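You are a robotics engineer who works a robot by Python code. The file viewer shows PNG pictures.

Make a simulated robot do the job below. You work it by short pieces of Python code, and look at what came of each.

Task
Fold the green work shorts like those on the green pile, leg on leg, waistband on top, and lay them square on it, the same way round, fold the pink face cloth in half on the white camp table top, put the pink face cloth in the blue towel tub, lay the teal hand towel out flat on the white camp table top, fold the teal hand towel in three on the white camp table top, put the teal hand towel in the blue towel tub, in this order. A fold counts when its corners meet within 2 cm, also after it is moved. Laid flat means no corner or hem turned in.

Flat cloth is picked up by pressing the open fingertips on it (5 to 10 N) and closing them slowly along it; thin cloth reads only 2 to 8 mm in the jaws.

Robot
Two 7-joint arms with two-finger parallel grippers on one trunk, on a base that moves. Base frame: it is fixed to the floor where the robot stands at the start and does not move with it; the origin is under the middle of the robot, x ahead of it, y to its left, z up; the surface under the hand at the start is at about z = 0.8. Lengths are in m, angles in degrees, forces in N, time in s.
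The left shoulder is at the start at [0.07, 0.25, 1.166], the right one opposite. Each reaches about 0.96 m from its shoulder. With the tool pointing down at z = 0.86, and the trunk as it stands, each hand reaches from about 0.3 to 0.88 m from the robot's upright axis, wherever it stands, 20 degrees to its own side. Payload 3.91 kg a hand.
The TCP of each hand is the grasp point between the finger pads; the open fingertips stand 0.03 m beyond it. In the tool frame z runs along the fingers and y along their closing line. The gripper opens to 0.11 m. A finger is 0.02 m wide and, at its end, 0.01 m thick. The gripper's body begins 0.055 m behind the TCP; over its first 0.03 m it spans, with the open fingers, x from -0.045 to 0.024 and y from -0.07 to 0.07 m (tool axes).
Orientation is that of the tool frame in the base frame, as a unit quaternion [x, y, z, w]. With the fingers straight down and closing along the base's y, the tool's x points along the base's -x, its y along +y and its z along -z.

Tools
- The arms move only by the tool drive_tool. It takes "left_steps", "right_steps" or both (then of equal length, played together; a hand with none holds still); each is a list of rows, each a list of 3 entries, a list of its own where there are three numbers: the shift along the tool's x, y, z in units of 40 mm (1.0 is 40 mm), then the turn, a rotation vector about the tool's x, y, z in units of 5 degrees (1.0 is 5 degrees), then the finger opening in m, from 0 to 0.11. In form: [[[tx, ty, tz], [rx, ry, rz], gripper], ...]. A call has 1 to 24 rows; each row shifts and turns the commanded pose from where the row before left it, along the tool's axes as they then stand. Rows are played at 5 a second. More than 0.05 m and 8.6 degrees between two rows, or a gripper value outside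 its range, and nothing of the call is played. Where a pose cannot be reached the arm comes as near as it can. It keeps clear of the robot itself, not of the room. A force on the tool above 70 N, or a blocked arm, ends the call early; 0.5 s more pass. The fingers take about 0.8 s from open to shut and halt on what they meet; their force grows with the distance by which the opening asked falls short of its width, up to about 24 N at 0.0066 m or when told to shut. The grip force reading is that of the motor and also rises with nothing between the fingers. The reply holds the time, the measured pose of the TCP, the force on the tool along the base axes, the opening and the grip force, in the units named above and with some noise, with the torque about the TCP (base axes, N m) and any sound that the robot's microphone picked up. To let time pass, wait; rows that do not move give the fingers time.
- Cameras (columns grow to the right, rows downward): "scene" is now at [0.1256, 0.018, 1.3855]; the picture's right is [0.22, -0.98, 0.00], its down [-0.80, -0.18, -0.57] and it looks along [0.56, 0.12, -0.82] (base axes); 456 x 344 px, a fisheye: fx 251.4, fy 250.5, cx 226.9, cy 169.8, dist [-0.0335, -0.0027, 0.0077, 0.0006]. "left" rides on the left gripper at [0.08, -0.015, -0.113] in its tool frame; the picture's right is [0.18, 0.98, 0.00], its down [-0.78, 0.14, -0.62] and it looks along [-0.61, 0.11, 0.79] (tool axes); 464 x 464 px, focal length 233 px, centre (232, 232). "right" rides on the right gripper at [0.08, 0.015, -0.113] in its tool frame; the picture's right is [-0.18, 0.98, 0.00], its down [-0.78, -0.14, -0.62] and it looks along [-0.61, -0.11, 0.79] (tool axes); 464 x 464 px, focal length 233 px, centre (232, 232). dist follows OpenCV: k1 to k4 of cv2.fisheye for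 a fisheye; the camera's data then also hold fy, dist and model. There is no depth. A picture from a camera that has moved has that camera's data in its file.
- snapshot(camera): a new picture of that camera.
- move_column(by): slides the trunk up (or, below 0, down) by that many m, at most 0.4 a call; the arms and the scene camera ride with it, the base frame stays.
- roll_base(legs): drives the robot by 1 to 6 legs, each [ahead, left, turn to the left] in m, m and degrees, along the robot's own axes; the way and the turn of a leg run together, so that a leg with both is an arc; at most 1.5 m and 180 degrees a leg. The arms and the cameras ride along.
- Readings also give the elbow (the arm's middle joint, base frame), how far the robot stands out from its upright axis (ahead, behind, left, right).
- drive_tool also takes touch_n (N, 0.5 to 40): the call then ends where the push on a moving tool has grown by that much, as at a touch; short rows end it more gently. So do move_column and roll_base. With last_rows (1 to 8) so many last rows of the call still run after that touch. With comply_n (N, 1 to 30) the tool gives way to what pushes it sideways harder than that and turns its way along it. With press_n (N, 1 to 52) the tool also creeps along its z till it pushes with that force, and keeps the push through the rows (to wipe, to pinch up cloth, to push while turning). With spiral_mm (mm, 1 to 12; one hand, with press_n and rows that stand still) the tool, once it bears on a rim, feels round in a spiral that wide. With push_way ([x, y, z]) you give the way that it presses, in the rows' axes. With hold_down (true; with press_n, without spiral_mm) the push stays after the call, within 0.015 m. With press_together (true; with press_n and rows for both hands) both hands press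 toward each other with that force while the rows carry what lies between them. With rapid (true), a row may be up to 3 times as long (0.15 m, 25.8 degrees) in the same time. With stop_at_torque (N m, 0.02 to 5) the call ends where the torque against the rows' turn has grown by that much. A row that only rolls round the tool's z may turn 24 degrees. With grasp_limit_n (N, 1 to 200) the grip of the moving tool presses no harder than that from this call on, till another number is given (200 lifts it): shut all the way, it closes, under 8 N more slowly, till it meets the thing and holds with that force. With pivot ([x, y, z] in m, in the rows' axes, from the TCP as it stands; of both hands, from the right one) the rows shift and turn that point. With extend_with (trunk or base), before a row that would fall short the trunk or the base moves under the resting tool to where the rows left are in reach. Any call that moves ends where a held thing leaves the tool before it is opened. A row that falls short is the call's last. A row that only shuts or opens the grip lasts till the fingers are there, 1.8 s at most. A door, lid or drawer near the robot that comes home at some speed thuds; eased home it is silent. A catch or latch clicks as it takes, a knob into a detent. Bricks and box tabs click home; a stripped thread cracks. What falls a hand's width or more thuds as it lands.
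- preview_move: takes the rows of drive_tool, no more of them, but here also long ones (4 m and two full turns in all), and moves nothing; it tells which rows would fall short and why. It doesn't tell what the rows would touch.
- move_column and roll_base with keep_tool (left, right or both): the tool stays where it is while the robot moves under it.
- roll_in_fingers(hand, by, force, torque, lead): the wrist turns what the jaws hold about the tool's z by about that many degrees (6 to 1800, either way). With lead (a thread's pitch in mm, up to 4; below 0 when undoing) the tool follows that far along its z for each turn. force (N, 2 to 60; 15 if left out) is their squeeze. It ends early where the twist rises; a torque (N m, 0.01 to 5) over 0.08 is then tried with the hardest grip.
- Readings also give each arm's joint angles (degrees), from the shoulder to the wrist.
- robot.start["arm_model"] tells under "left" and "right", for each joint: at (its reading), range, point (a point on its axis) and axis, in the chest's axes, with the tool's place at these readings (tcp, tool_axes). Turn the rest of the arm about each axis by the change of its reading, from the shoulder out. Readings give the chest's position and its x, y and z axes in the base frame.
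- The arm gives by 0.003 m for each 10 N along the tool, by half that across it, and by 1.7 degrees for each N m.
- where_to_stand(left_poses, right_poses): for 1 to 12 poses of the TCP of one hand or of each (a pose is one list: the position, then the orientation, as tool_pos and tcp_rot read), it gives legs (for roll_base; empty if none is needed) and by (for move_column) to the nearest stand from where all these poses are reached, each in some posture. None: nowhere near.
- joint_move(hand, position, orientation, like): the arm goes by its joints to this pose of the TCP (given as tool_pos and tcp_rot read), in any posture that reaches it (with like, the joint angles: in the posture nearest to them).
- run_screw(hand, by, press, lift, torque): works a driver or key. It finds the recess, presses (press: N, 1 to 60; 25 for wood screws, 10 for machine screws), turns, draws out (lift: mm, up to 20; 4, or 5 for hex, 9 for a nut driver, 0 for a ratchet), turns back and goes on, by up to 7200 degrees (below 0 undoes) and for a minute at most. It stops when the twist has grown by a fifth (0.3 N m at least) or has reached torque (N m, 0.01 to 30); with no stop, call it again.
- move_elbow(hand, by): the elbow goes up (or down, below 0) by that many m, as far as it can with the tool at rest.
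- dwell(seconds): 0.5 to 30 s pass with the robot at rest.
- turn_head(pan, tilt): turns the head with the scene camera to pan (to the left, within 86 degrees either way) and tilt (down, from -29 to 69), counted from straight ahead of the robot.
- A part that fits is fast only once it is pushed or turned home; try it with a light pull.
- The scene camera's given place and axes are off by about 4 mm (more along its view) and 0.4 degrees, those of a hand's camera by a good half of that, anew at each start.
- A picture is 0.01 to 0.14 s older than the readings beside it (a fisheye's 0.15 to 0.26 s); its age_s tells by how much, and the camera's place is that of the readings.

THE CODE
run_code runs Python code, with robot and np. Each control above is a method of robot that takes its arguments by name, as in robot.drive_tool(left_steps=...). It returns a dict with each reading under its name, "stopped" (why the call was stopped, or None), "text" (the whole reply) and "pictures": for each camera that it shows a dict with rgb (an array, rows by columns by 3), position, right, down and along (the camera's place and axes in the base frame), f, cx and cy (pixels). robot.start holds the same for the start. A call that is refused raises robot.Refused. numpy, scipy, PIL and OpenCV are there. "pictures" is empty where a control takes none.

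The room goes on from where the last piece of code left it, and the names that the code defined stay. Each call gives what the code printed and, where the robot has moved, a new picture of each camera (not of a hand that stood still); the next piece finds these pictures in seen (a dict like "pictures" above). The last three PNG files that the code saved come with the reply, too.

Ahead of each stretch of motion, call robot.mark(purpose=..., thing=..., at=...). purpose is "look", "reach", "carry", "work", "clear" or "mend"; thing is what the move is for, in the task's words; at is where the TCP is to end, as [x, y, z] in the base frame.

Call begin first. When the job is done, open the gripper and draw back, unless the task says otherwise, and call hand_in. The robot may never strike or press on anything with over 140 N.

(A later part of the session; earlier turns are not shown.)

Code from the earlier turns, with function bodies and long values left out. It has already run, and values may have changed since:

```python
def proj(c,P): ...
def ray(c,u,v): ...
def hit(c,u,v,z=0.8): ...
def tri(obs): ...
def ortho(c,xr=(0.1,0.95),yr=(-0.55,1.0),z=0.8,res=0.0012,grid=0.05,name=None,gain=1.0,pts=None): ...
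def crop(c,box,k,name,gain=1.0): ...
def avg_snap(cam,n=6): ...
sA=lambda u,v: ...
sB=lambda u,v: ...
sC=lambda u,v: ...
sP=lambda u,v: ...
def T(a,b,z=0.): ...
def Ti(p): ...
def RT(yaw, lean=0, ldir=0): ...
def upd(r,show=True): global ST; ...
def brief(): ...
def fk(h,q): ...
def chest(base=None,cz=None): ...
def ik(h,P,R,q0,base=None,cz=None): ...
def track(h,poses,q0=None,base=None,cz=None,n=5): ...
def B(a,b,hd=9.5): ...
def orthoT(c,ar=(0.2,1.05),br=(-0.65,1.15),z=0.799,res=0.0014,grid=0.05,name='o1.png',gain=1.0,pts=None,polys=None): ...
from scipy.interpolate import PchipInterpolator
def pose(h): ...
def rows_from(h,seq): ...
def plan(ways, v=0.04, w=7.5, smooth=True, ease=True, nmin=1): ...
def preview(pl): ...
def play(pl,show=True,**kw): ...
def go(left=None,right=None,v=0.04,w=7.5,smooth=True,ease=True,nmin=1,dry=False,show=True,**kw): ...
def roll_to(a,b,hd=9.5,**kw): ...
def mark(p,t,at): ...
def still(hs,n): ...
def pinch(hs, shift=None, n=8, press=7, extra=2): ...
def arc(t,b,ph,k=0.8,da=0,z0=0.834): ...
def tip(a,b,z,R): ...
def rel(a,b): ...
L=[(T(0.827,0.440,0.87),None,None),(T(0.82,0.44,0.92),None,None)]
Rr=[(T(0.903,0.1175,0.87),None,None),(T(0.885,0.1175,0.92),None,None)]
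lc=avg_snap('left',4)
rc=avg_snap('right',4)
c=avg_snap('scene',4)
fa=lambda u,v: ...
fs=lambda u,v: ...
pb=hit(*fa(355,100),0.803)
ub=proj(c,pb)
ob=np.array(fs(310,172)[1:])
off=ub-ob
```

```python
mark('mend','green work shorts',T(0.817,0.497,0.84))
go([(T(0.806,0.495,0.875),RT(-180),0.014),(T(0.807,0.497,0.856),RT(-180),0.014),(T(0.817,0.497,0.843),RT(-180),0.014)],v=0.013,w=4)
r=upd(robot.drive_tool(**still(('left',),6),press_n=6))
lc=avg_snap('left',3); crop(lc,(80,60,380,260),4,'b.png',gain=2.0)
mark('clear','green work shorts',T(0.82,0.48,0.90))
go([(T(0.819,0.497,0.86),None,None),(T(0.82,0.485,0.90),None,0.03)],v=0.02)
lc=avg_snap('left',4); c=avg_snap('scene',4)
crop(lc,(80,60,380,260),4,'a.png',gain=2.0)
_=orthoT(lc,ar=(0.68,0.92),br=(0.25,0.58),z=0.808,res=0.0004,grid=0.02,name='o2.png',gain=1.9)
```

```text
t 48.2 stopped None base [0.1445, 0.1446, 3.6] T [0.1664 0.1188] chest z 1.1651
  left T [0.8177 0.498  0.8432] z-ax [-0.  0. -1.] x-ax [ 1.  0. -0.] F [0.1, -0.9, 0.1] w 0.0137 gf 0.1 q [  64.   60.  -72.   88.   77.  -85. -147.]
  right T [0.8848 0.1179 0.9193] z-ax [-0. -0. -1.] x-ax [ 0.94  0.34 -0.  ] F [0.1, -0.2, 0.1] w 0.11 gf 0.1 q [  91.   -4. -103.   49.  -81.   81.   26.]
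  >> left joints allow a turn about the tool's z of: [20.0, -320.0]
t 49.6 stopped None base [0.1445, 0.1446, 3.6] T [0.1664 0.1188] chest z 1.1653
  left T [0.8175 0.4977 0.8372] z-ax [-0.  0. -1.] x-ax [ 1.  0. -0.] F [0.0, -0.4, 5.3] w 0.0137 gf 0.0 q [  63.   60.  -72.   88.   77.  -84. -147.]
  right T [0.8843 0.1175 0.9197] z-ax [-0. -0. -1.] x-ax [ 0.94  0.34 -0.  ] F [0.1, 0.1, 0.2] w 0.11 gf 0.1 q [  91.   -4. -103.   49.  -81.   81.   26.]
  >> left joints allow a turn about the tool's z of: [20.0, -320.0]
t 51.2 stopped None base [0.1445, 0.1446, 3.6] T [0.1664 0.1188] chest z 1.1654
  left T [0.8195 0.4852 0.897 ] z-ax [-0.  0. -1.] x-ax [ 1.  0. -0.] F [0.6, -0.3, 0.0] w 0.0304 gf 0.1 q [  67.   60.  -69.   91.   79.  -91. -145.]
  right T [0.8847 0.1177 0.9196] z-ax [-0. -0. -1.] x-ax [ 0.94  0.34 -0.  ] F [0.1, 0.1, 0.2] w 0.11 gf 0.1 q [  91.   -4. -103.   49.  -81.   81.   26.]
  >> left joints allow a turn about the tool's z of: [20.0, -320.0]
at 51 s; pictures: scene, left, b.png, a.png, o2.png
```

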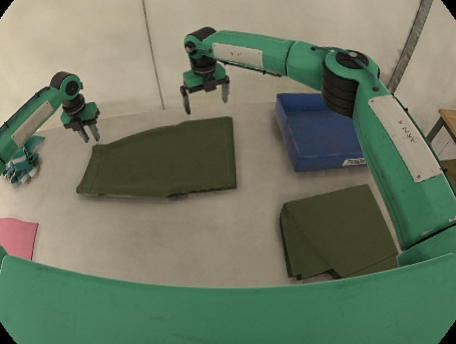

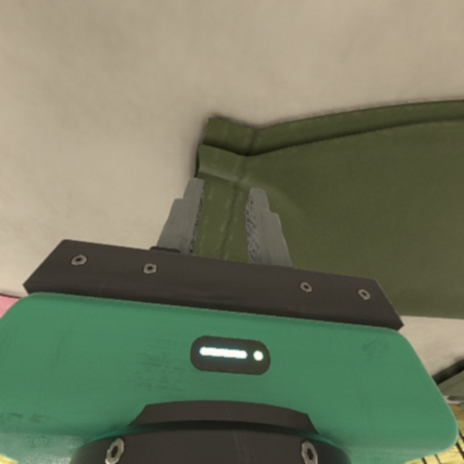

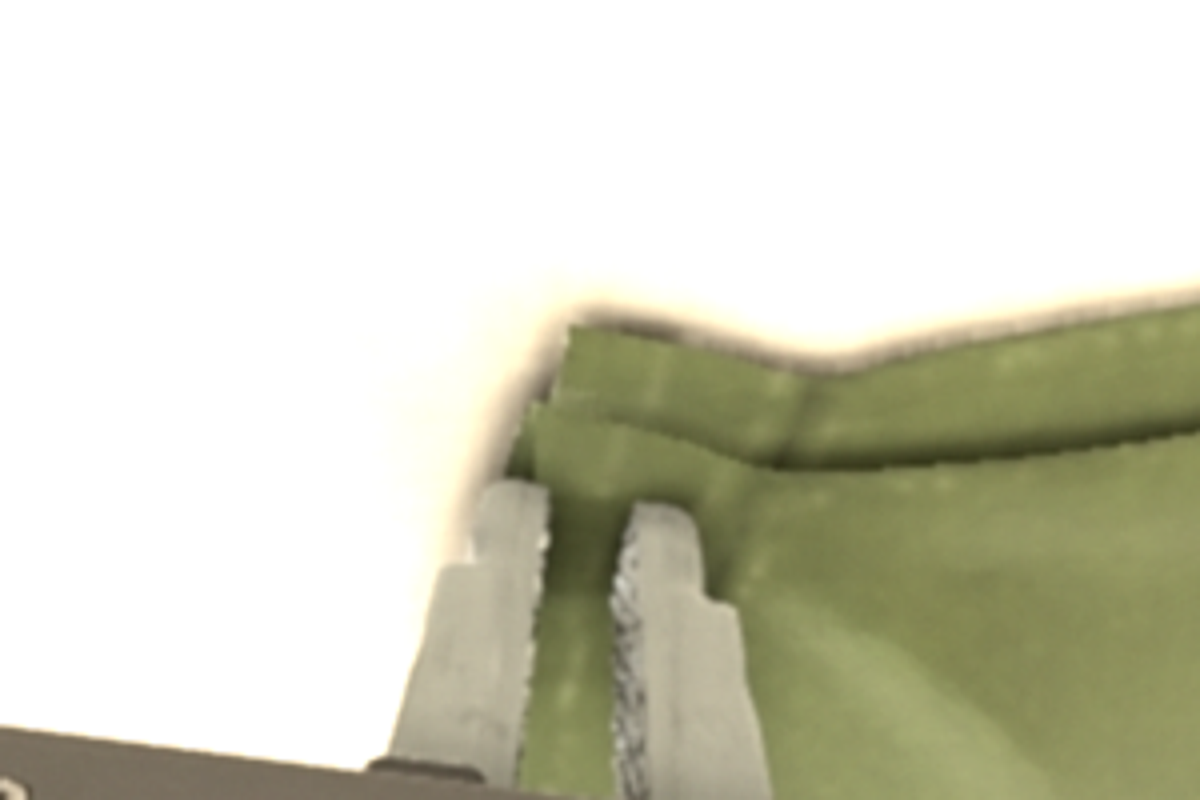

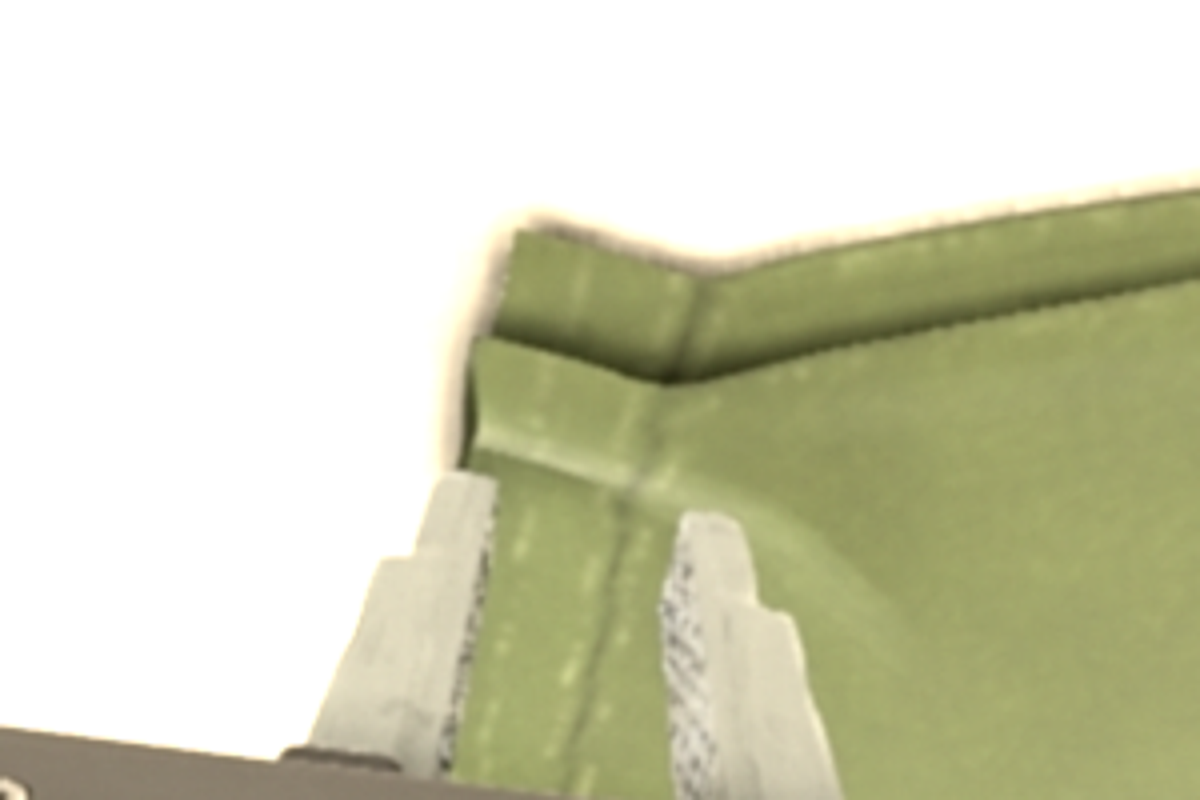

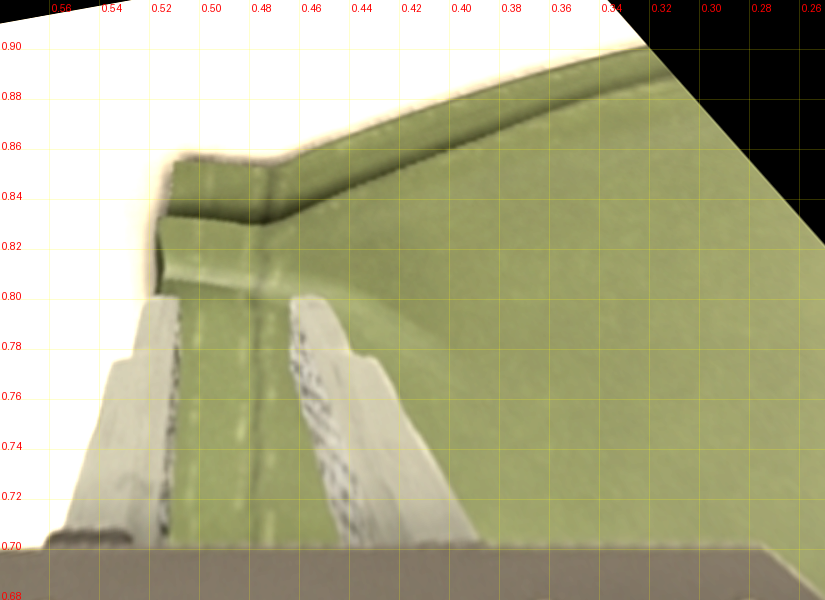

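```python
L=[(T(0.85,0.38,0.895),RT(-182),0.04),(T(0.858,0.27,0.89),RT(-184),0.05),(T(0.858,0.24,0.868),RT(-184),0.052)]
Rr=[(T(0.70,0.16,0.91),RT(-175),0.08),(T(0.668,0.235,0.89),RT(-184),0.055),(T(0.668,0.251,0.868),RT(-184),0.052)]
p=go(L,Rr,dry=True,v=0.035)
if 'every row' in p['text']:
    mark('reach','green work shorts',T(0.668,0.251,0.837))
    r=go(L,Rr,v=0.035)
    lc=avg_snap('left',4); rc=avg_snap('right',4); c=avg_snap('scene',4)
    _=orthoT(lc,ar=(0.76,0.96),br=(0.05,0.42),z=0.807,res=0.0004,grid=0.02,name='o2.png',gain=1.7)
    _=orthoT(rc,ar=(0.56,0.78),br=(0.05,0.42),z=0.807,res=0.0004,grid=0.02,name='o3.png',gain=1.7)
```

```text
rows 11 every row is in reach
t 54.4 stopped None base [0.1444, 0.1446, 3.6] T [0.1663 0.1188] chest z 1.1653
  left T [0.8585 0.2402 0.8674] z-ax [ 0.  0. -1.] x-ax [ 1.   -0.07  0.  ] F [0.3, -0.2, 0.0] w 0.0526 gf 0.2 q [  70.   32.  -74.   81.   72.  -92. -131.]
  right T [0.6688 0.2515 0.8674] z-ax [ 0.01 -0.   -1.  ] x-ax [ 1.   -0.08  0.01] F [0.0, -0.1, 0.2] w 0.053 gf 0.2 q [  91.   -8. -107.   83.  -87.   73.   89.]
  >> left joints allow a turn about the tool's z of: [40.0, -320.0] | right joints allow a turn about the tool's z of: [80.0, -260.0]
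at 54 s; pictures: scene, right, left, o2.png, o3.png
```

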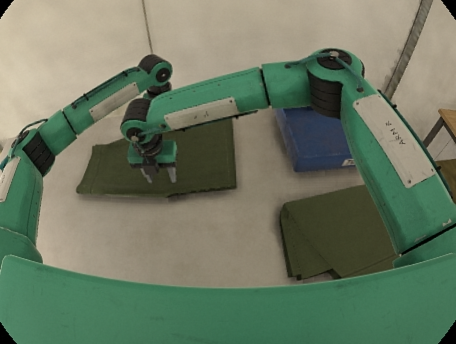

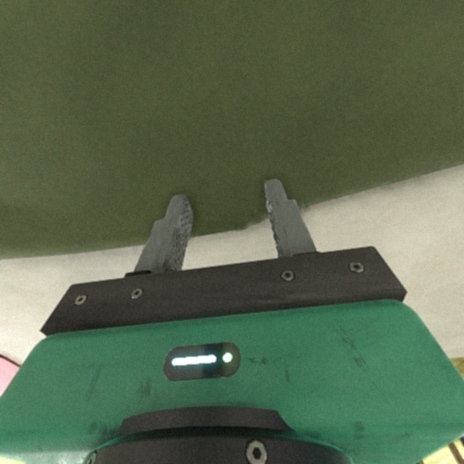

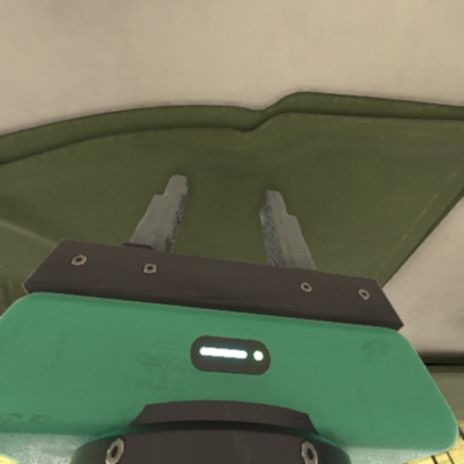

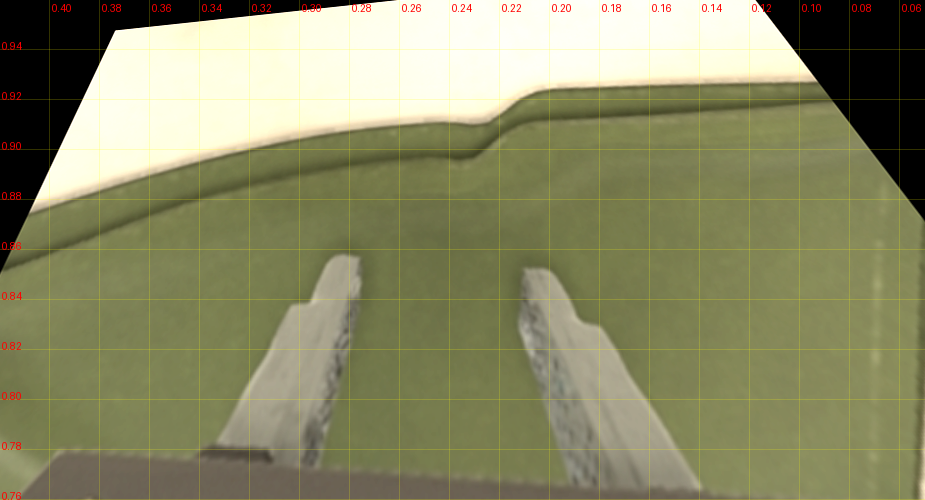

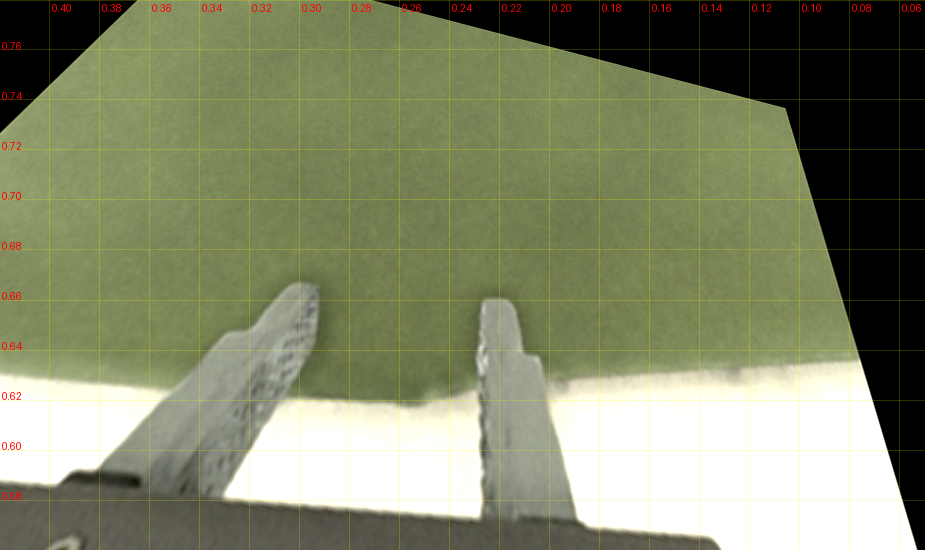

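```python
go([(T(0.864,0.243,0.842),RT(-184),0.052)],[(T(0.668,0.256,0.842),RT(-184),0.052)],v=0.015,show=False)
r=upd(robot.drive_tool(**still(('left','right'),4),press_n=8))
mark('work','green work shorts',T(0.668,0.256,0.837))
r=pinch(('left','right'),n=9,press=8)
lc=avg_snap('left',3); rc=avg_snap('right',3)
crop(lc,(100,60,400,260),4,'a.png',gain=2.0); crop(rc,(80,80,380,280),4,'b.png',gain=2.0)
```

```text
t 57.1 stopped None base [0.1445, 0.1446, 3.6] T [0.1664 0.1188] chest z 1.1653
  left T [0.8642 0.2425 0.8345] z-ax [ 0.  0. -1.] x-ax [ 1.   -0.07  0.  ] F [0.4, 0.7, 8.2] w 0.0523 gf 0.1 q [  68.   31.  -75.   78.   71.  -89. -133.]
  right T [0.6674 0.2563 0.8362] z-ax [ 0.  0. -1.] x-ax [ 1.   -0.07  0.  ] F [0.9, -0.4, 6.9] w 0.0523 gf 0.0 q [  88.  -10. -109.   81.  -89.   71.   88.]
  >> left joints allow a turn about the tool's z of: [40.0, -310.0] | right joints allow a turn about the tool's z of: [80.0, -250.0]
t 61.6 stopped None base [0.1445, 0.1446, 3.6] T [0.1664 0.1188] chest z 1.1652
  left T [0.8639 0.2425 0.8349] z-ax [ 0.  0. -1.] x-ax [ 1.   -0.07  0.  ] F [-0.1, 0.5, 8.3] w 0.0113 gf 24.4 q [  68.   31.  -75.   78.   71.  -89. -133.]
  right T [0.6673 0.2569 0.836 ] z-ax [ 0.  0. -1.] x-ax [ 1.   -0.06  0.  ] F [1.0, 0.0, 7.2] w 0.0101 gf 22.7 q [  88.  -10. -109.   81.  -89.   71.   88.]
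  >> left joints allow a turn about the tool's z of: [40.0, -310.0] | right joints allow a turn about the tool's z of: [80.0, -250.0]
at 63 s; pictures: scene, right, left, a.png, b.png
```

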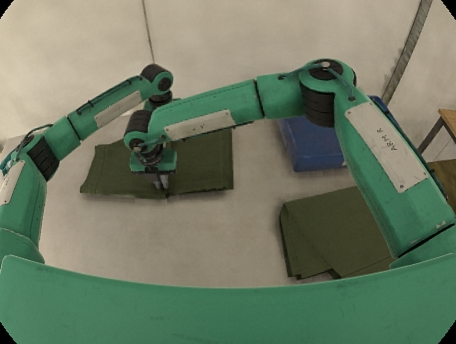

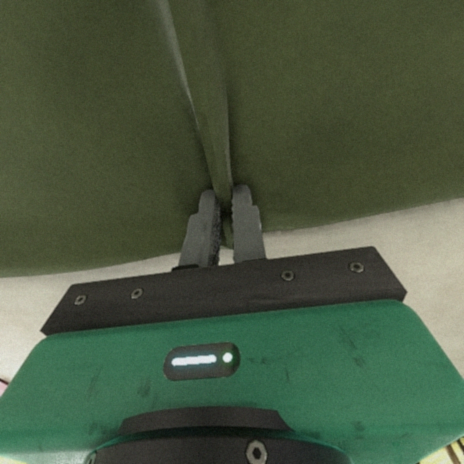

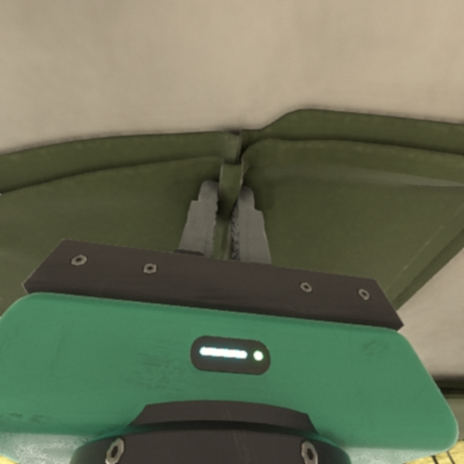

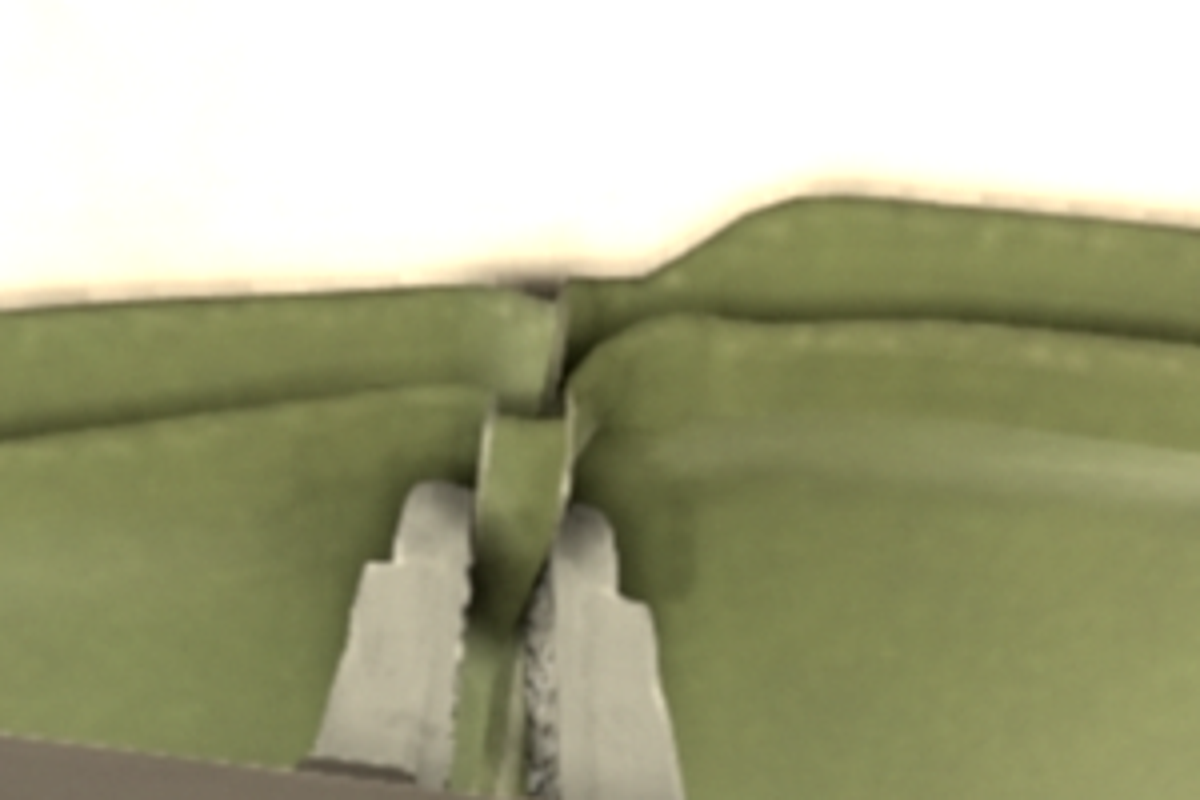

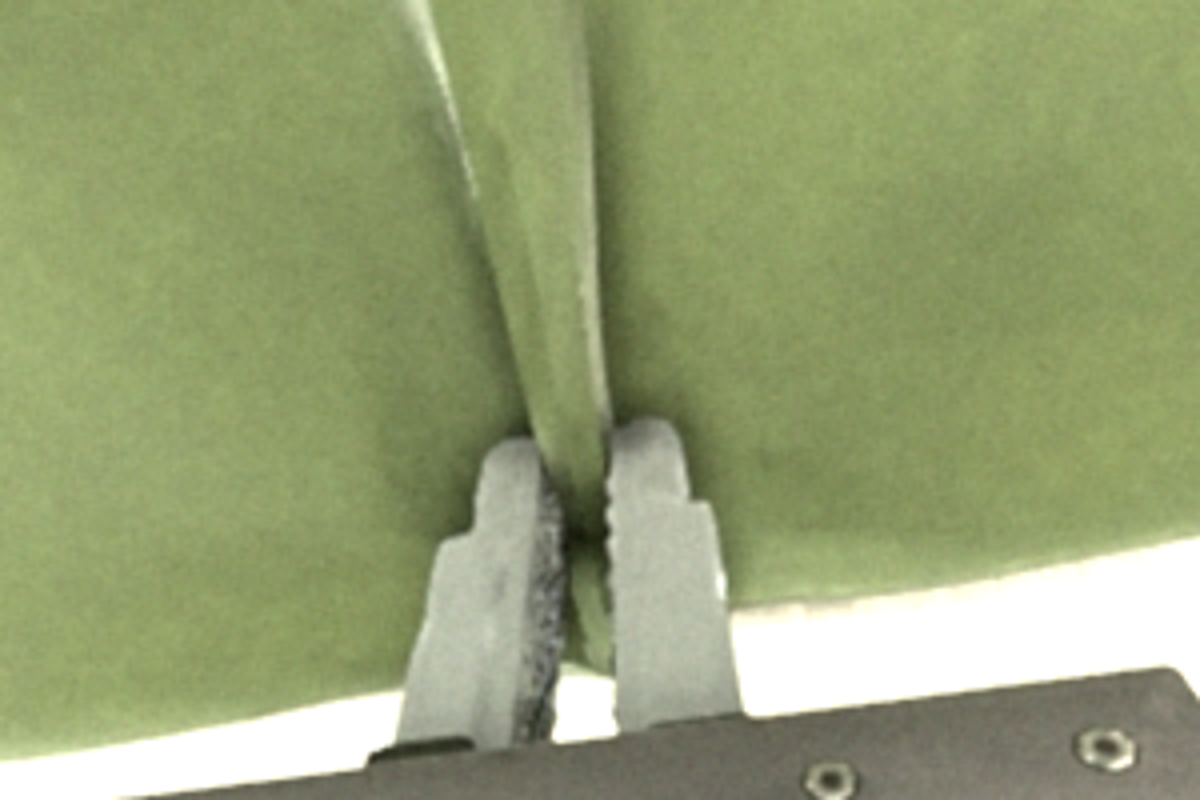

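```python
mark('work','green work shorts',T(0.668,0.256,1.14))
L=[(T(0.864,0.243,1.0),RT(-184),0)]; Rr=[(T(0.6675,0.257,1.0),RT(-184),0)]
r=go(L,Rr,v=0.022)
```

```text
t 65.5 stopped None base [0.1445, 0.1446, 3.6] T [0.1664 0.1188] chest z 1.1652
  left T [0.8648 0.2429 0.9962] z-ax [-0.01 -0.   -1.  ] x-ax [ 1.   -0.07 -0.01] F [0.4, -0.2, -1.2] w 0.0082 gf 17.4 q [  79.   32.  -69.   82.   78. -104. -131.]
  right T [0.6685 0.2562 0.9958] z-ax [-0.01  0.   -1.  ] x-ax [ 1.   -0.07 -0.01] F [0.6, 0.1, -0.8] w 0.0094 gf 21.2 q [100.  -7. -98.  84. -79.  82.  87.]
  >> left joints allow a turn about the tool's z of: [40.0, -300.0] | right joints allow a turn about the tool's z of: [100.0, -260.0]
at 66 s; pictures: scene, right, left
```

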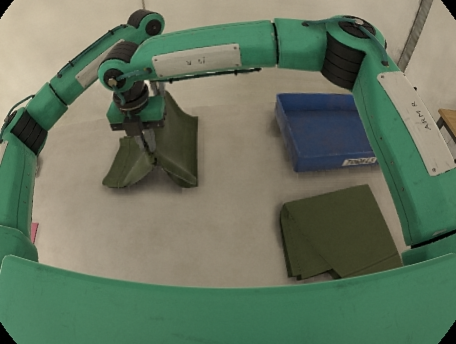

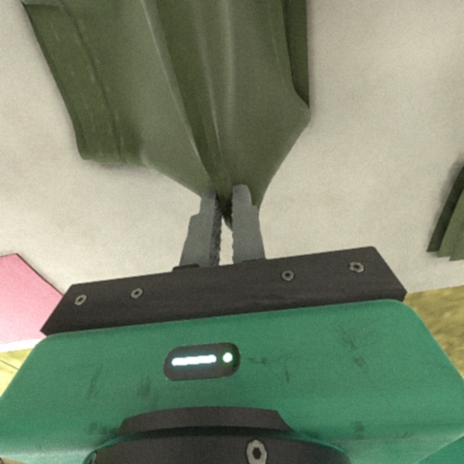

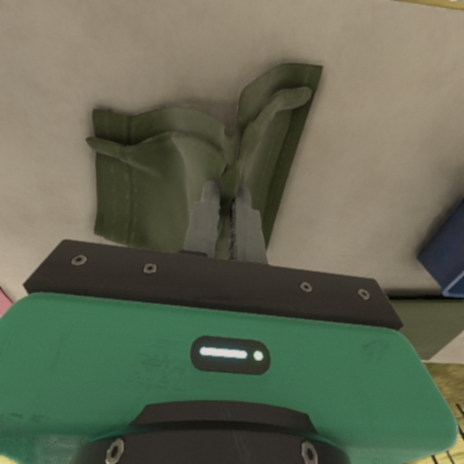

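```python
lc=avg_snap('left',4); rc=avg_snap('right',4); c=avg_snap('scene',4)
crop(lc,(70,40,350,270),4.2,'a.png',gain=2.1); crop(rc,(10,0,340,250),3.6,'b.png',gain=2.0); crop(c,(90,75,215,200),8,'c.png',gain=2.2)
```

```text
at 66 s; pictures: a.png, b.png, c.png
```

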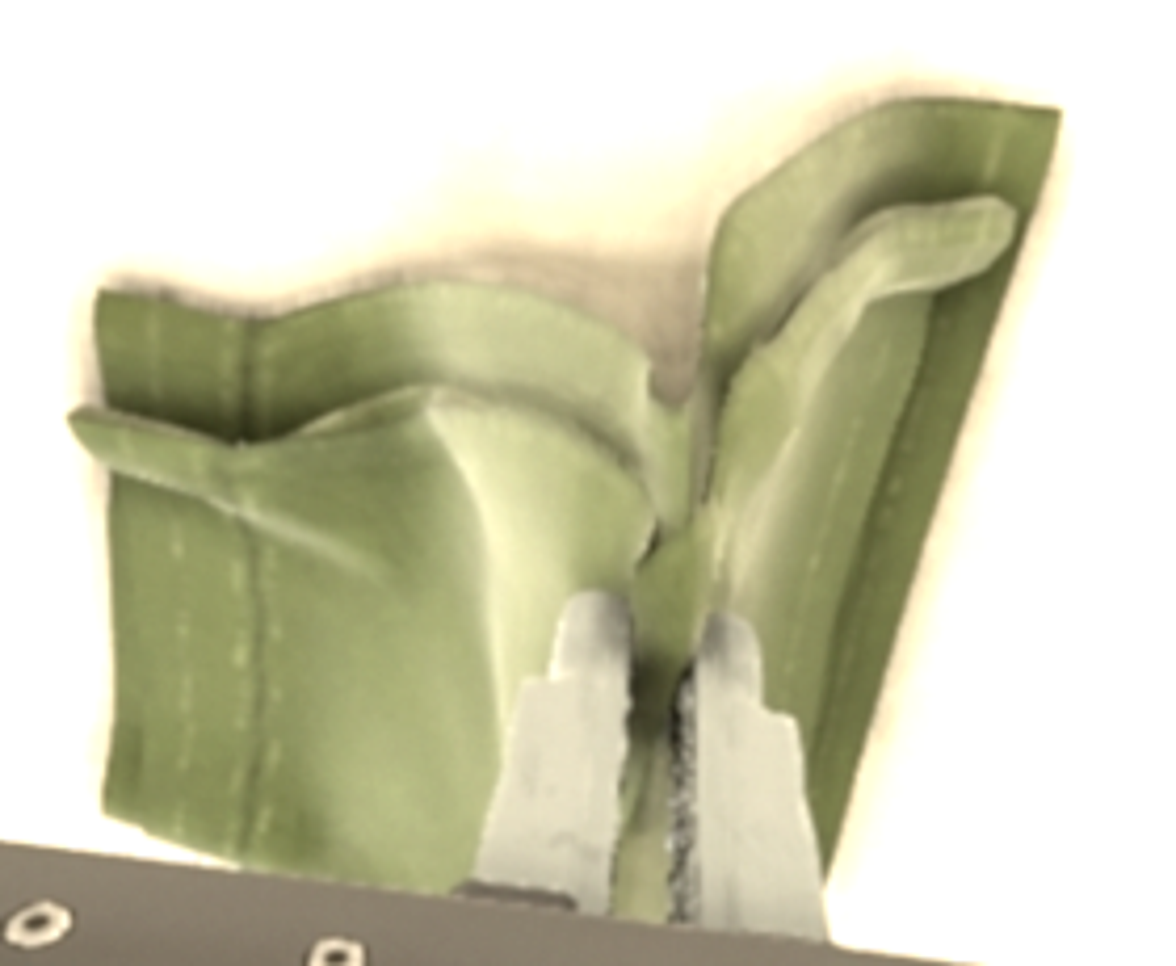

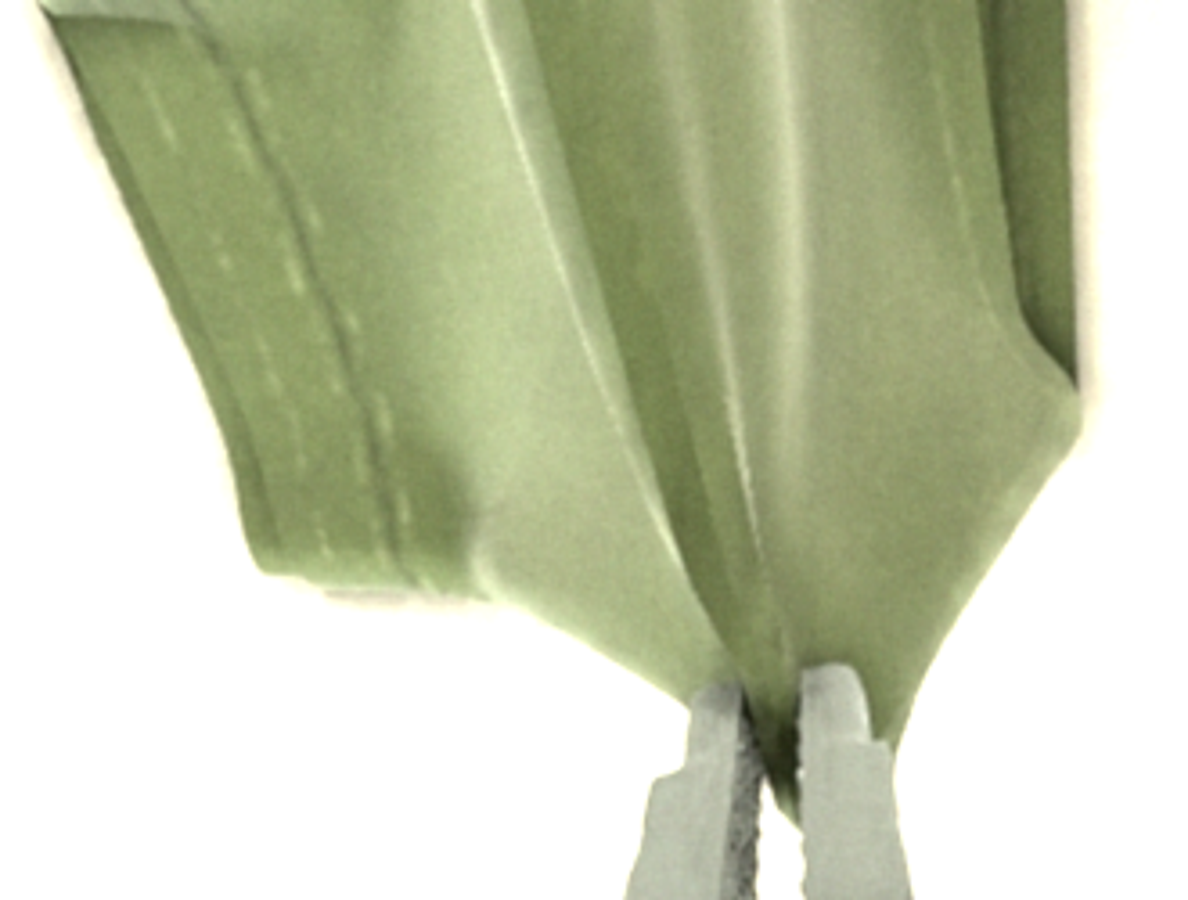

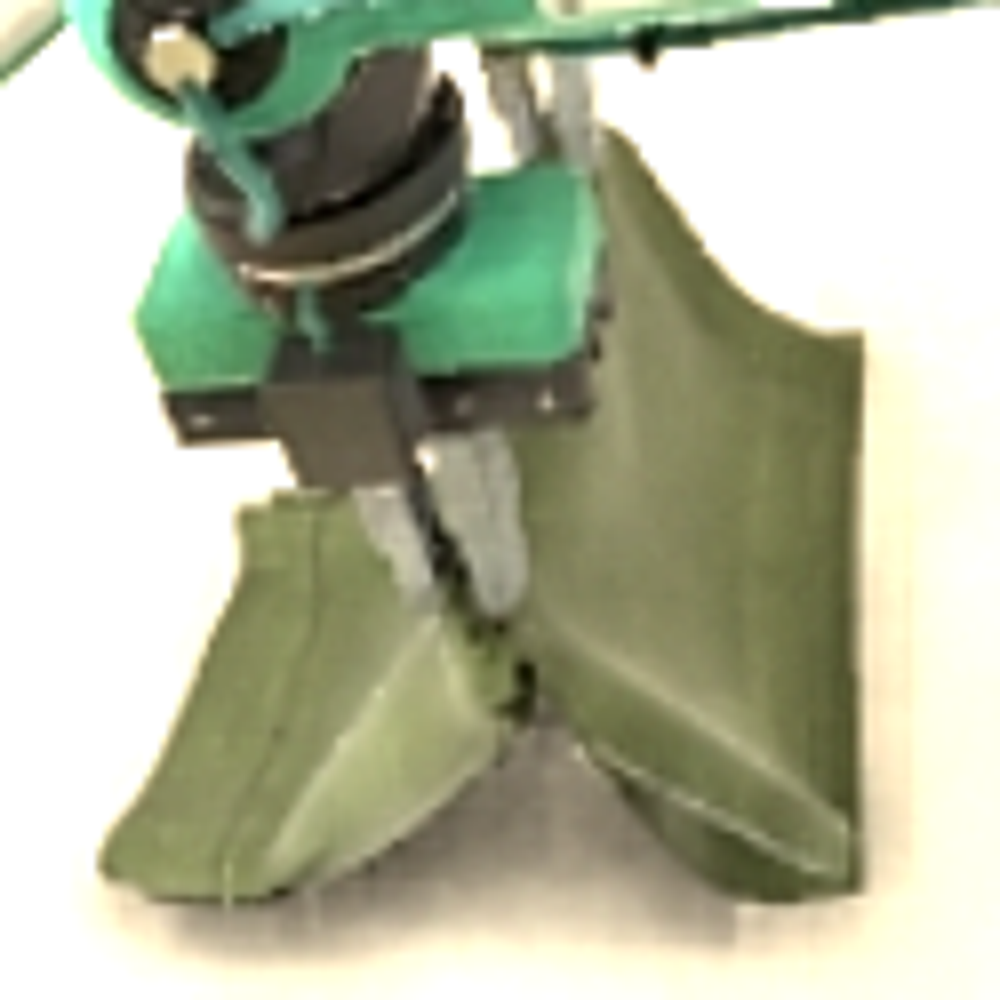

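```python
def pair(mid,yaw,sep,z,lean=0,ldir=180):
    # left hand lies on the tool +x side
    R=RT(yaw,lean,ldir); ex=RT(yaw).apply([1,0,0]); m=T(mid[0],mid[1],z)
    return (m+ex*sep/2,R,0),(m-ex*sep/2,R,0)
SEP=0.1967
ws=[pair((0.766,0.25),-184,SEP,1.08),pair((0.755,0.243),-181,SEP,1.145),pair((0.71,0.19),-155,SEP,1.16),pair((0.66,0.125),-125,SEP,1.16),pair((0.62,0.072),-96,SEP,1.16)]
L=[w[0] for w in ws]; Rr=[w[1] for w in ws]
p=go(L,Rr,dry=True,v=0.025,w=5.5)
```

```text
rows 23 every row is in reach
at 66 s; pictures: scene
```

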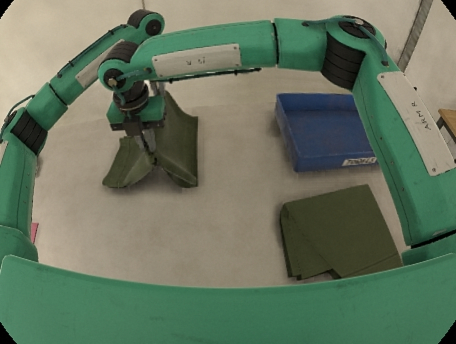

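```python
def pairpath(keys,n):
    # keys rows: [s, a, b, z, yaw, sep, lean]
    K=np.array(keys,float); f=PchipInterpolator(K[:,0],K[:,1:]); wt=np.ones(n); wt[0]=wt[-1]=0.5
    ts=K[0,0]+np.cumsum(wt)/wt.sum()*(K[-1,0]-K[0,0]); ws=[pair((a,b),y,s,z,l,y-90) for a,b,z,y,s,l in f(np.minimum(ts,K[-1,0]))]
    return {'left':[w[0] for w in ws],'right':[w[1] for w in ws]}
mark('carry','green work shorts',T(0.57,-0.30,0.86))
pl=pairpath([[0,0.766,0.25,0.998,-184,SEP,0],[6,0.76,0.246,1.135,-183,SEP,0],[9,0.74,0.225,1.16,-170,SEP,0],[23,0.62,0.072,1.16,-96,SEP,0]],24)
r=play(pl)
```

```text
t 70.8 stopped None base [0.1445, 0.1446, 3.6] T [0.1664 0.1188] chest z 1.1642
  left T [0.6298 0.1667 1.158 ] z-ax [ 0.  0. -1.] x-ax [0.1 1.  0. ] F [0.6, -1.8, -1.4] w 0.007 gf 15.4 q [113.  34. -87. 115. 114. -96.  -7.]
  right T [ 0.6088 -0.0258  1.1603] z-ax [-0.   -0.01 -1.  ] x-ax [ 0.11  0.99 -0.01] F [0.0, 1.4, -1.0] w 0.0035 gf 7.2 q [109.  34. -81. 115. -68. 101.  -6.]
  >> left joints allow a turn about the tool's z of: [170.0, -220.0] | right joints allow a turn about the tool's z of: [220.0, -170.0]
at 71 s; pictures: scene, right, left
```

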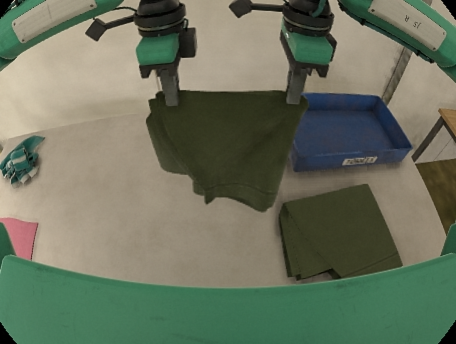

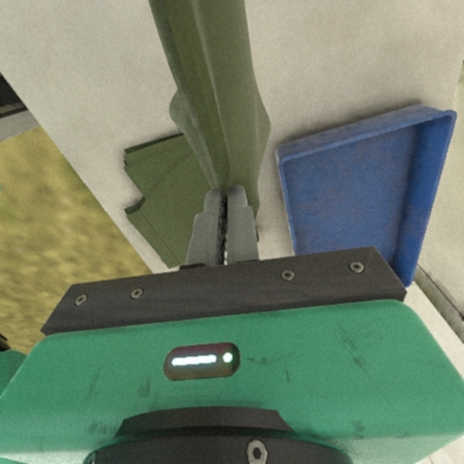

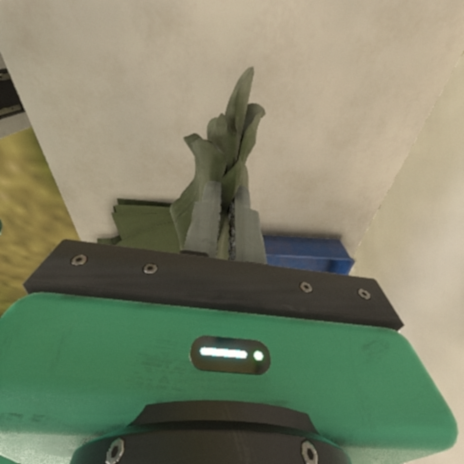

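```python
lc=avg_snap('left',3); rc=avg_snap('right',3); c=avg_snap('scene',4)
crop(lc,(140,50,310,260),4.5,'a.png',gain=2.1); crop(rc,(120,0,320,270),3.6,'b.png',gain=2.0); crop(c,(130,70,320,225),6.5,'c.png',gain=2.6)
```

```text
at 75 s; pictures: a.png, b.png, c.png
```

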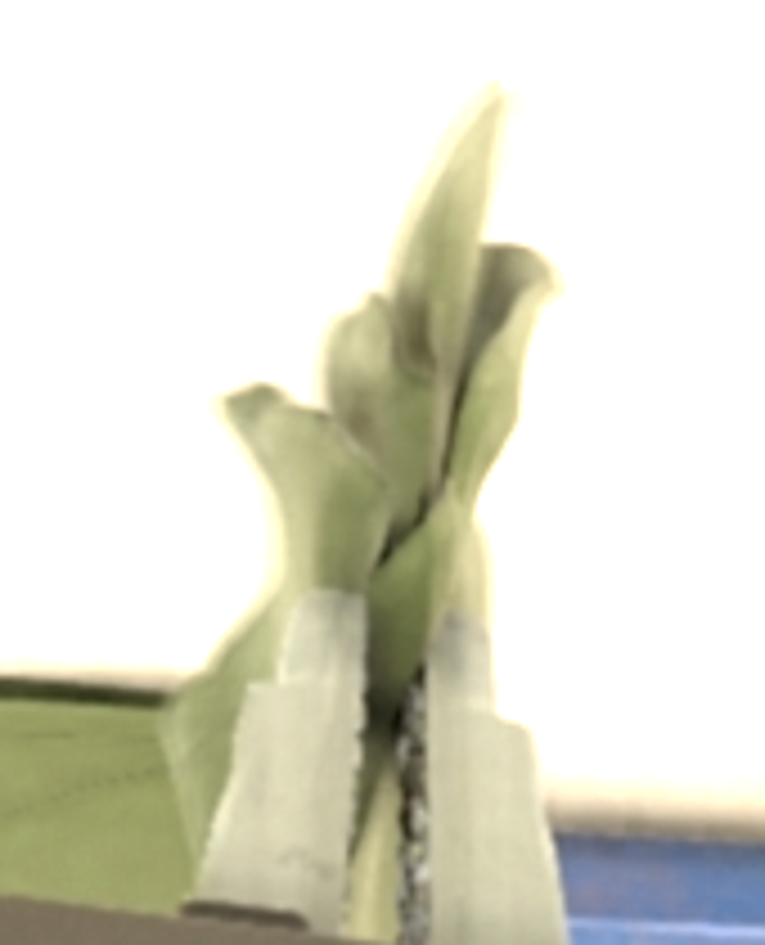

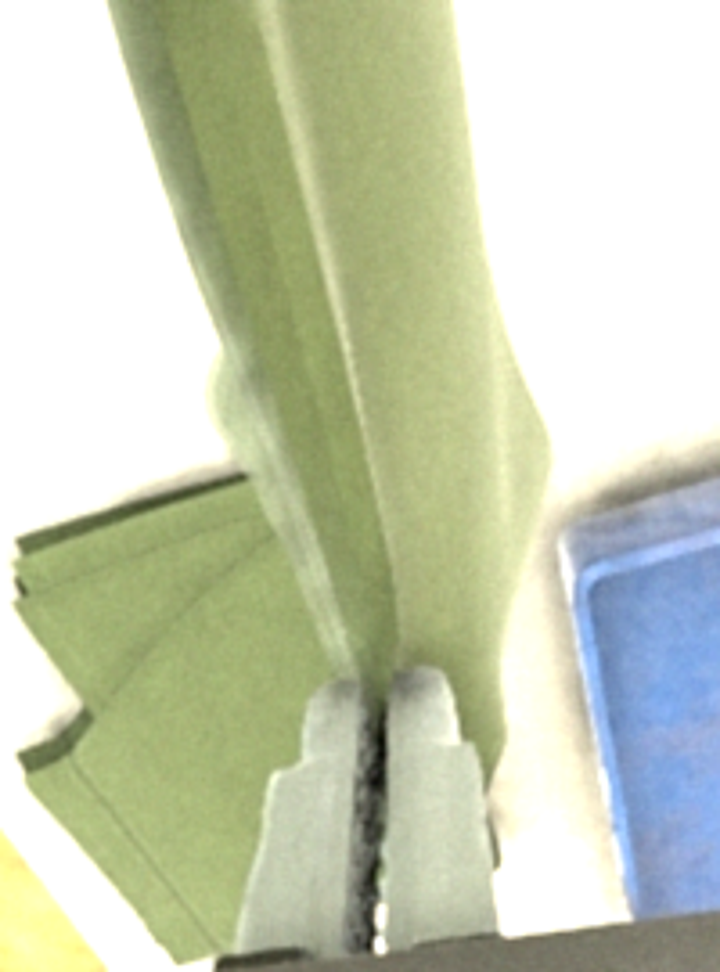

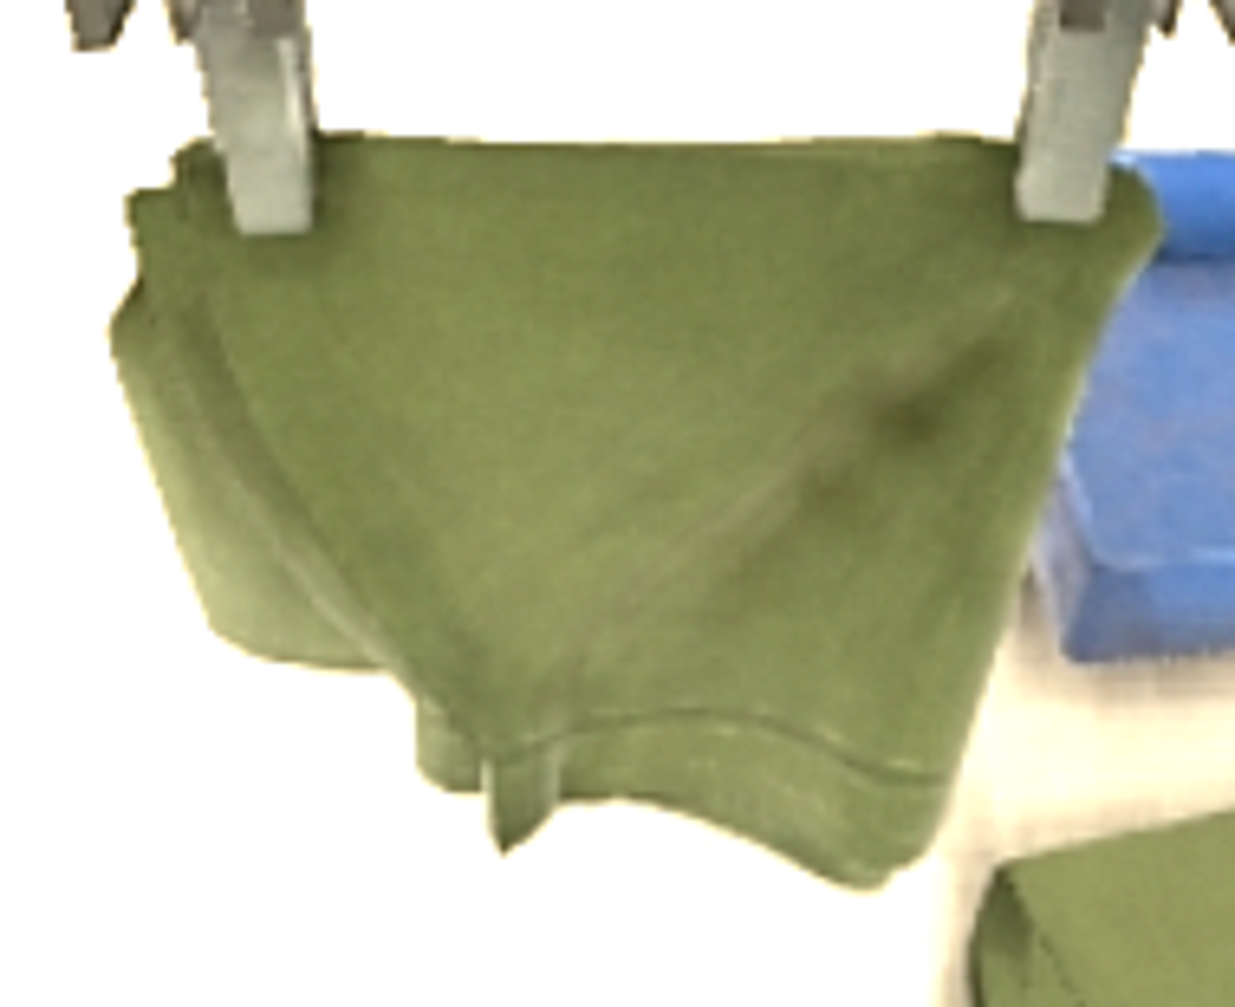

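```python
rc_p=rc; c_p=c
mark('carry','green work shorts',T(0.57,-0.30,0.86))
r=roll_to(-0.077,-0.267,15)
P=r['pictures'] if r['pictures'] else {}
c=avg_snap('scene',1); lc=avg_snap('left',1); rc=avg_snap('right',1)
PILE=[Ti(p)[:2] for p in ([0.6414,-0.2388],[0.5705,0.0261],[0.535,0.037],[0.3782,0.012],[0.3938,-0.0878],[0.3328,-0.1216],[0.3805,-0.3108])]
print(np.round(PILE,3))
_=orthoT(c,ar=(0.2,0.72),br=(-0.48,0.05),z=0.818,res=0.0007,name='o1.png',gain=1.8,polys=[PILE])
_=orthoT(rc,ar=(0.2,0.72),br=(-0.48,0.05),z=0.818,res=0.0007,name='o2.png',gain=1.6,polys=[PILE])
_=orthoT(lc,ar=(0.2,0.72),br=(-0.48,0.05),z=0.818,res=0.0007,name='o3.png',gain=1.6,polys=[PILE])
```

```text
t 77.8 stopped None base [-0.0424, -0.268, 13.8] T [-0.0861 -0.2573] chest z 1.1648
  left T [ 0.3628 -0.1328  1.159 ] z-ax [ 0.  0. -1.] x-ax [-0.08  1.    0.  ] F [1.5, -2.3, -1.6] w 0.007 gf 15.2 q [113.  34. -87. 114. 114. -96.  -8.]
  right T [ 0.3771 -0.3264  1.1604] z-ax [ 0.  0. -1.] x-ax [-0.08  1.    0.  ] F [-0.4, 1.8, -1.1] w 0.0035 gf 7.1 q [108.  34. -81. 114. -68. 101.  -7.]
[[ 0.593 -0.341]
 [ 0.567 -0.068]
 [ 0.534 -0.052]
 [ 0.375 -0.051]
 [ 0.374 -0.152]
 [ 0.308 -0.175]
 [ 0.324 -0.369]]
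at 79 s; pictures: scene, right, left, o1.png, o2.png, o3.png
```

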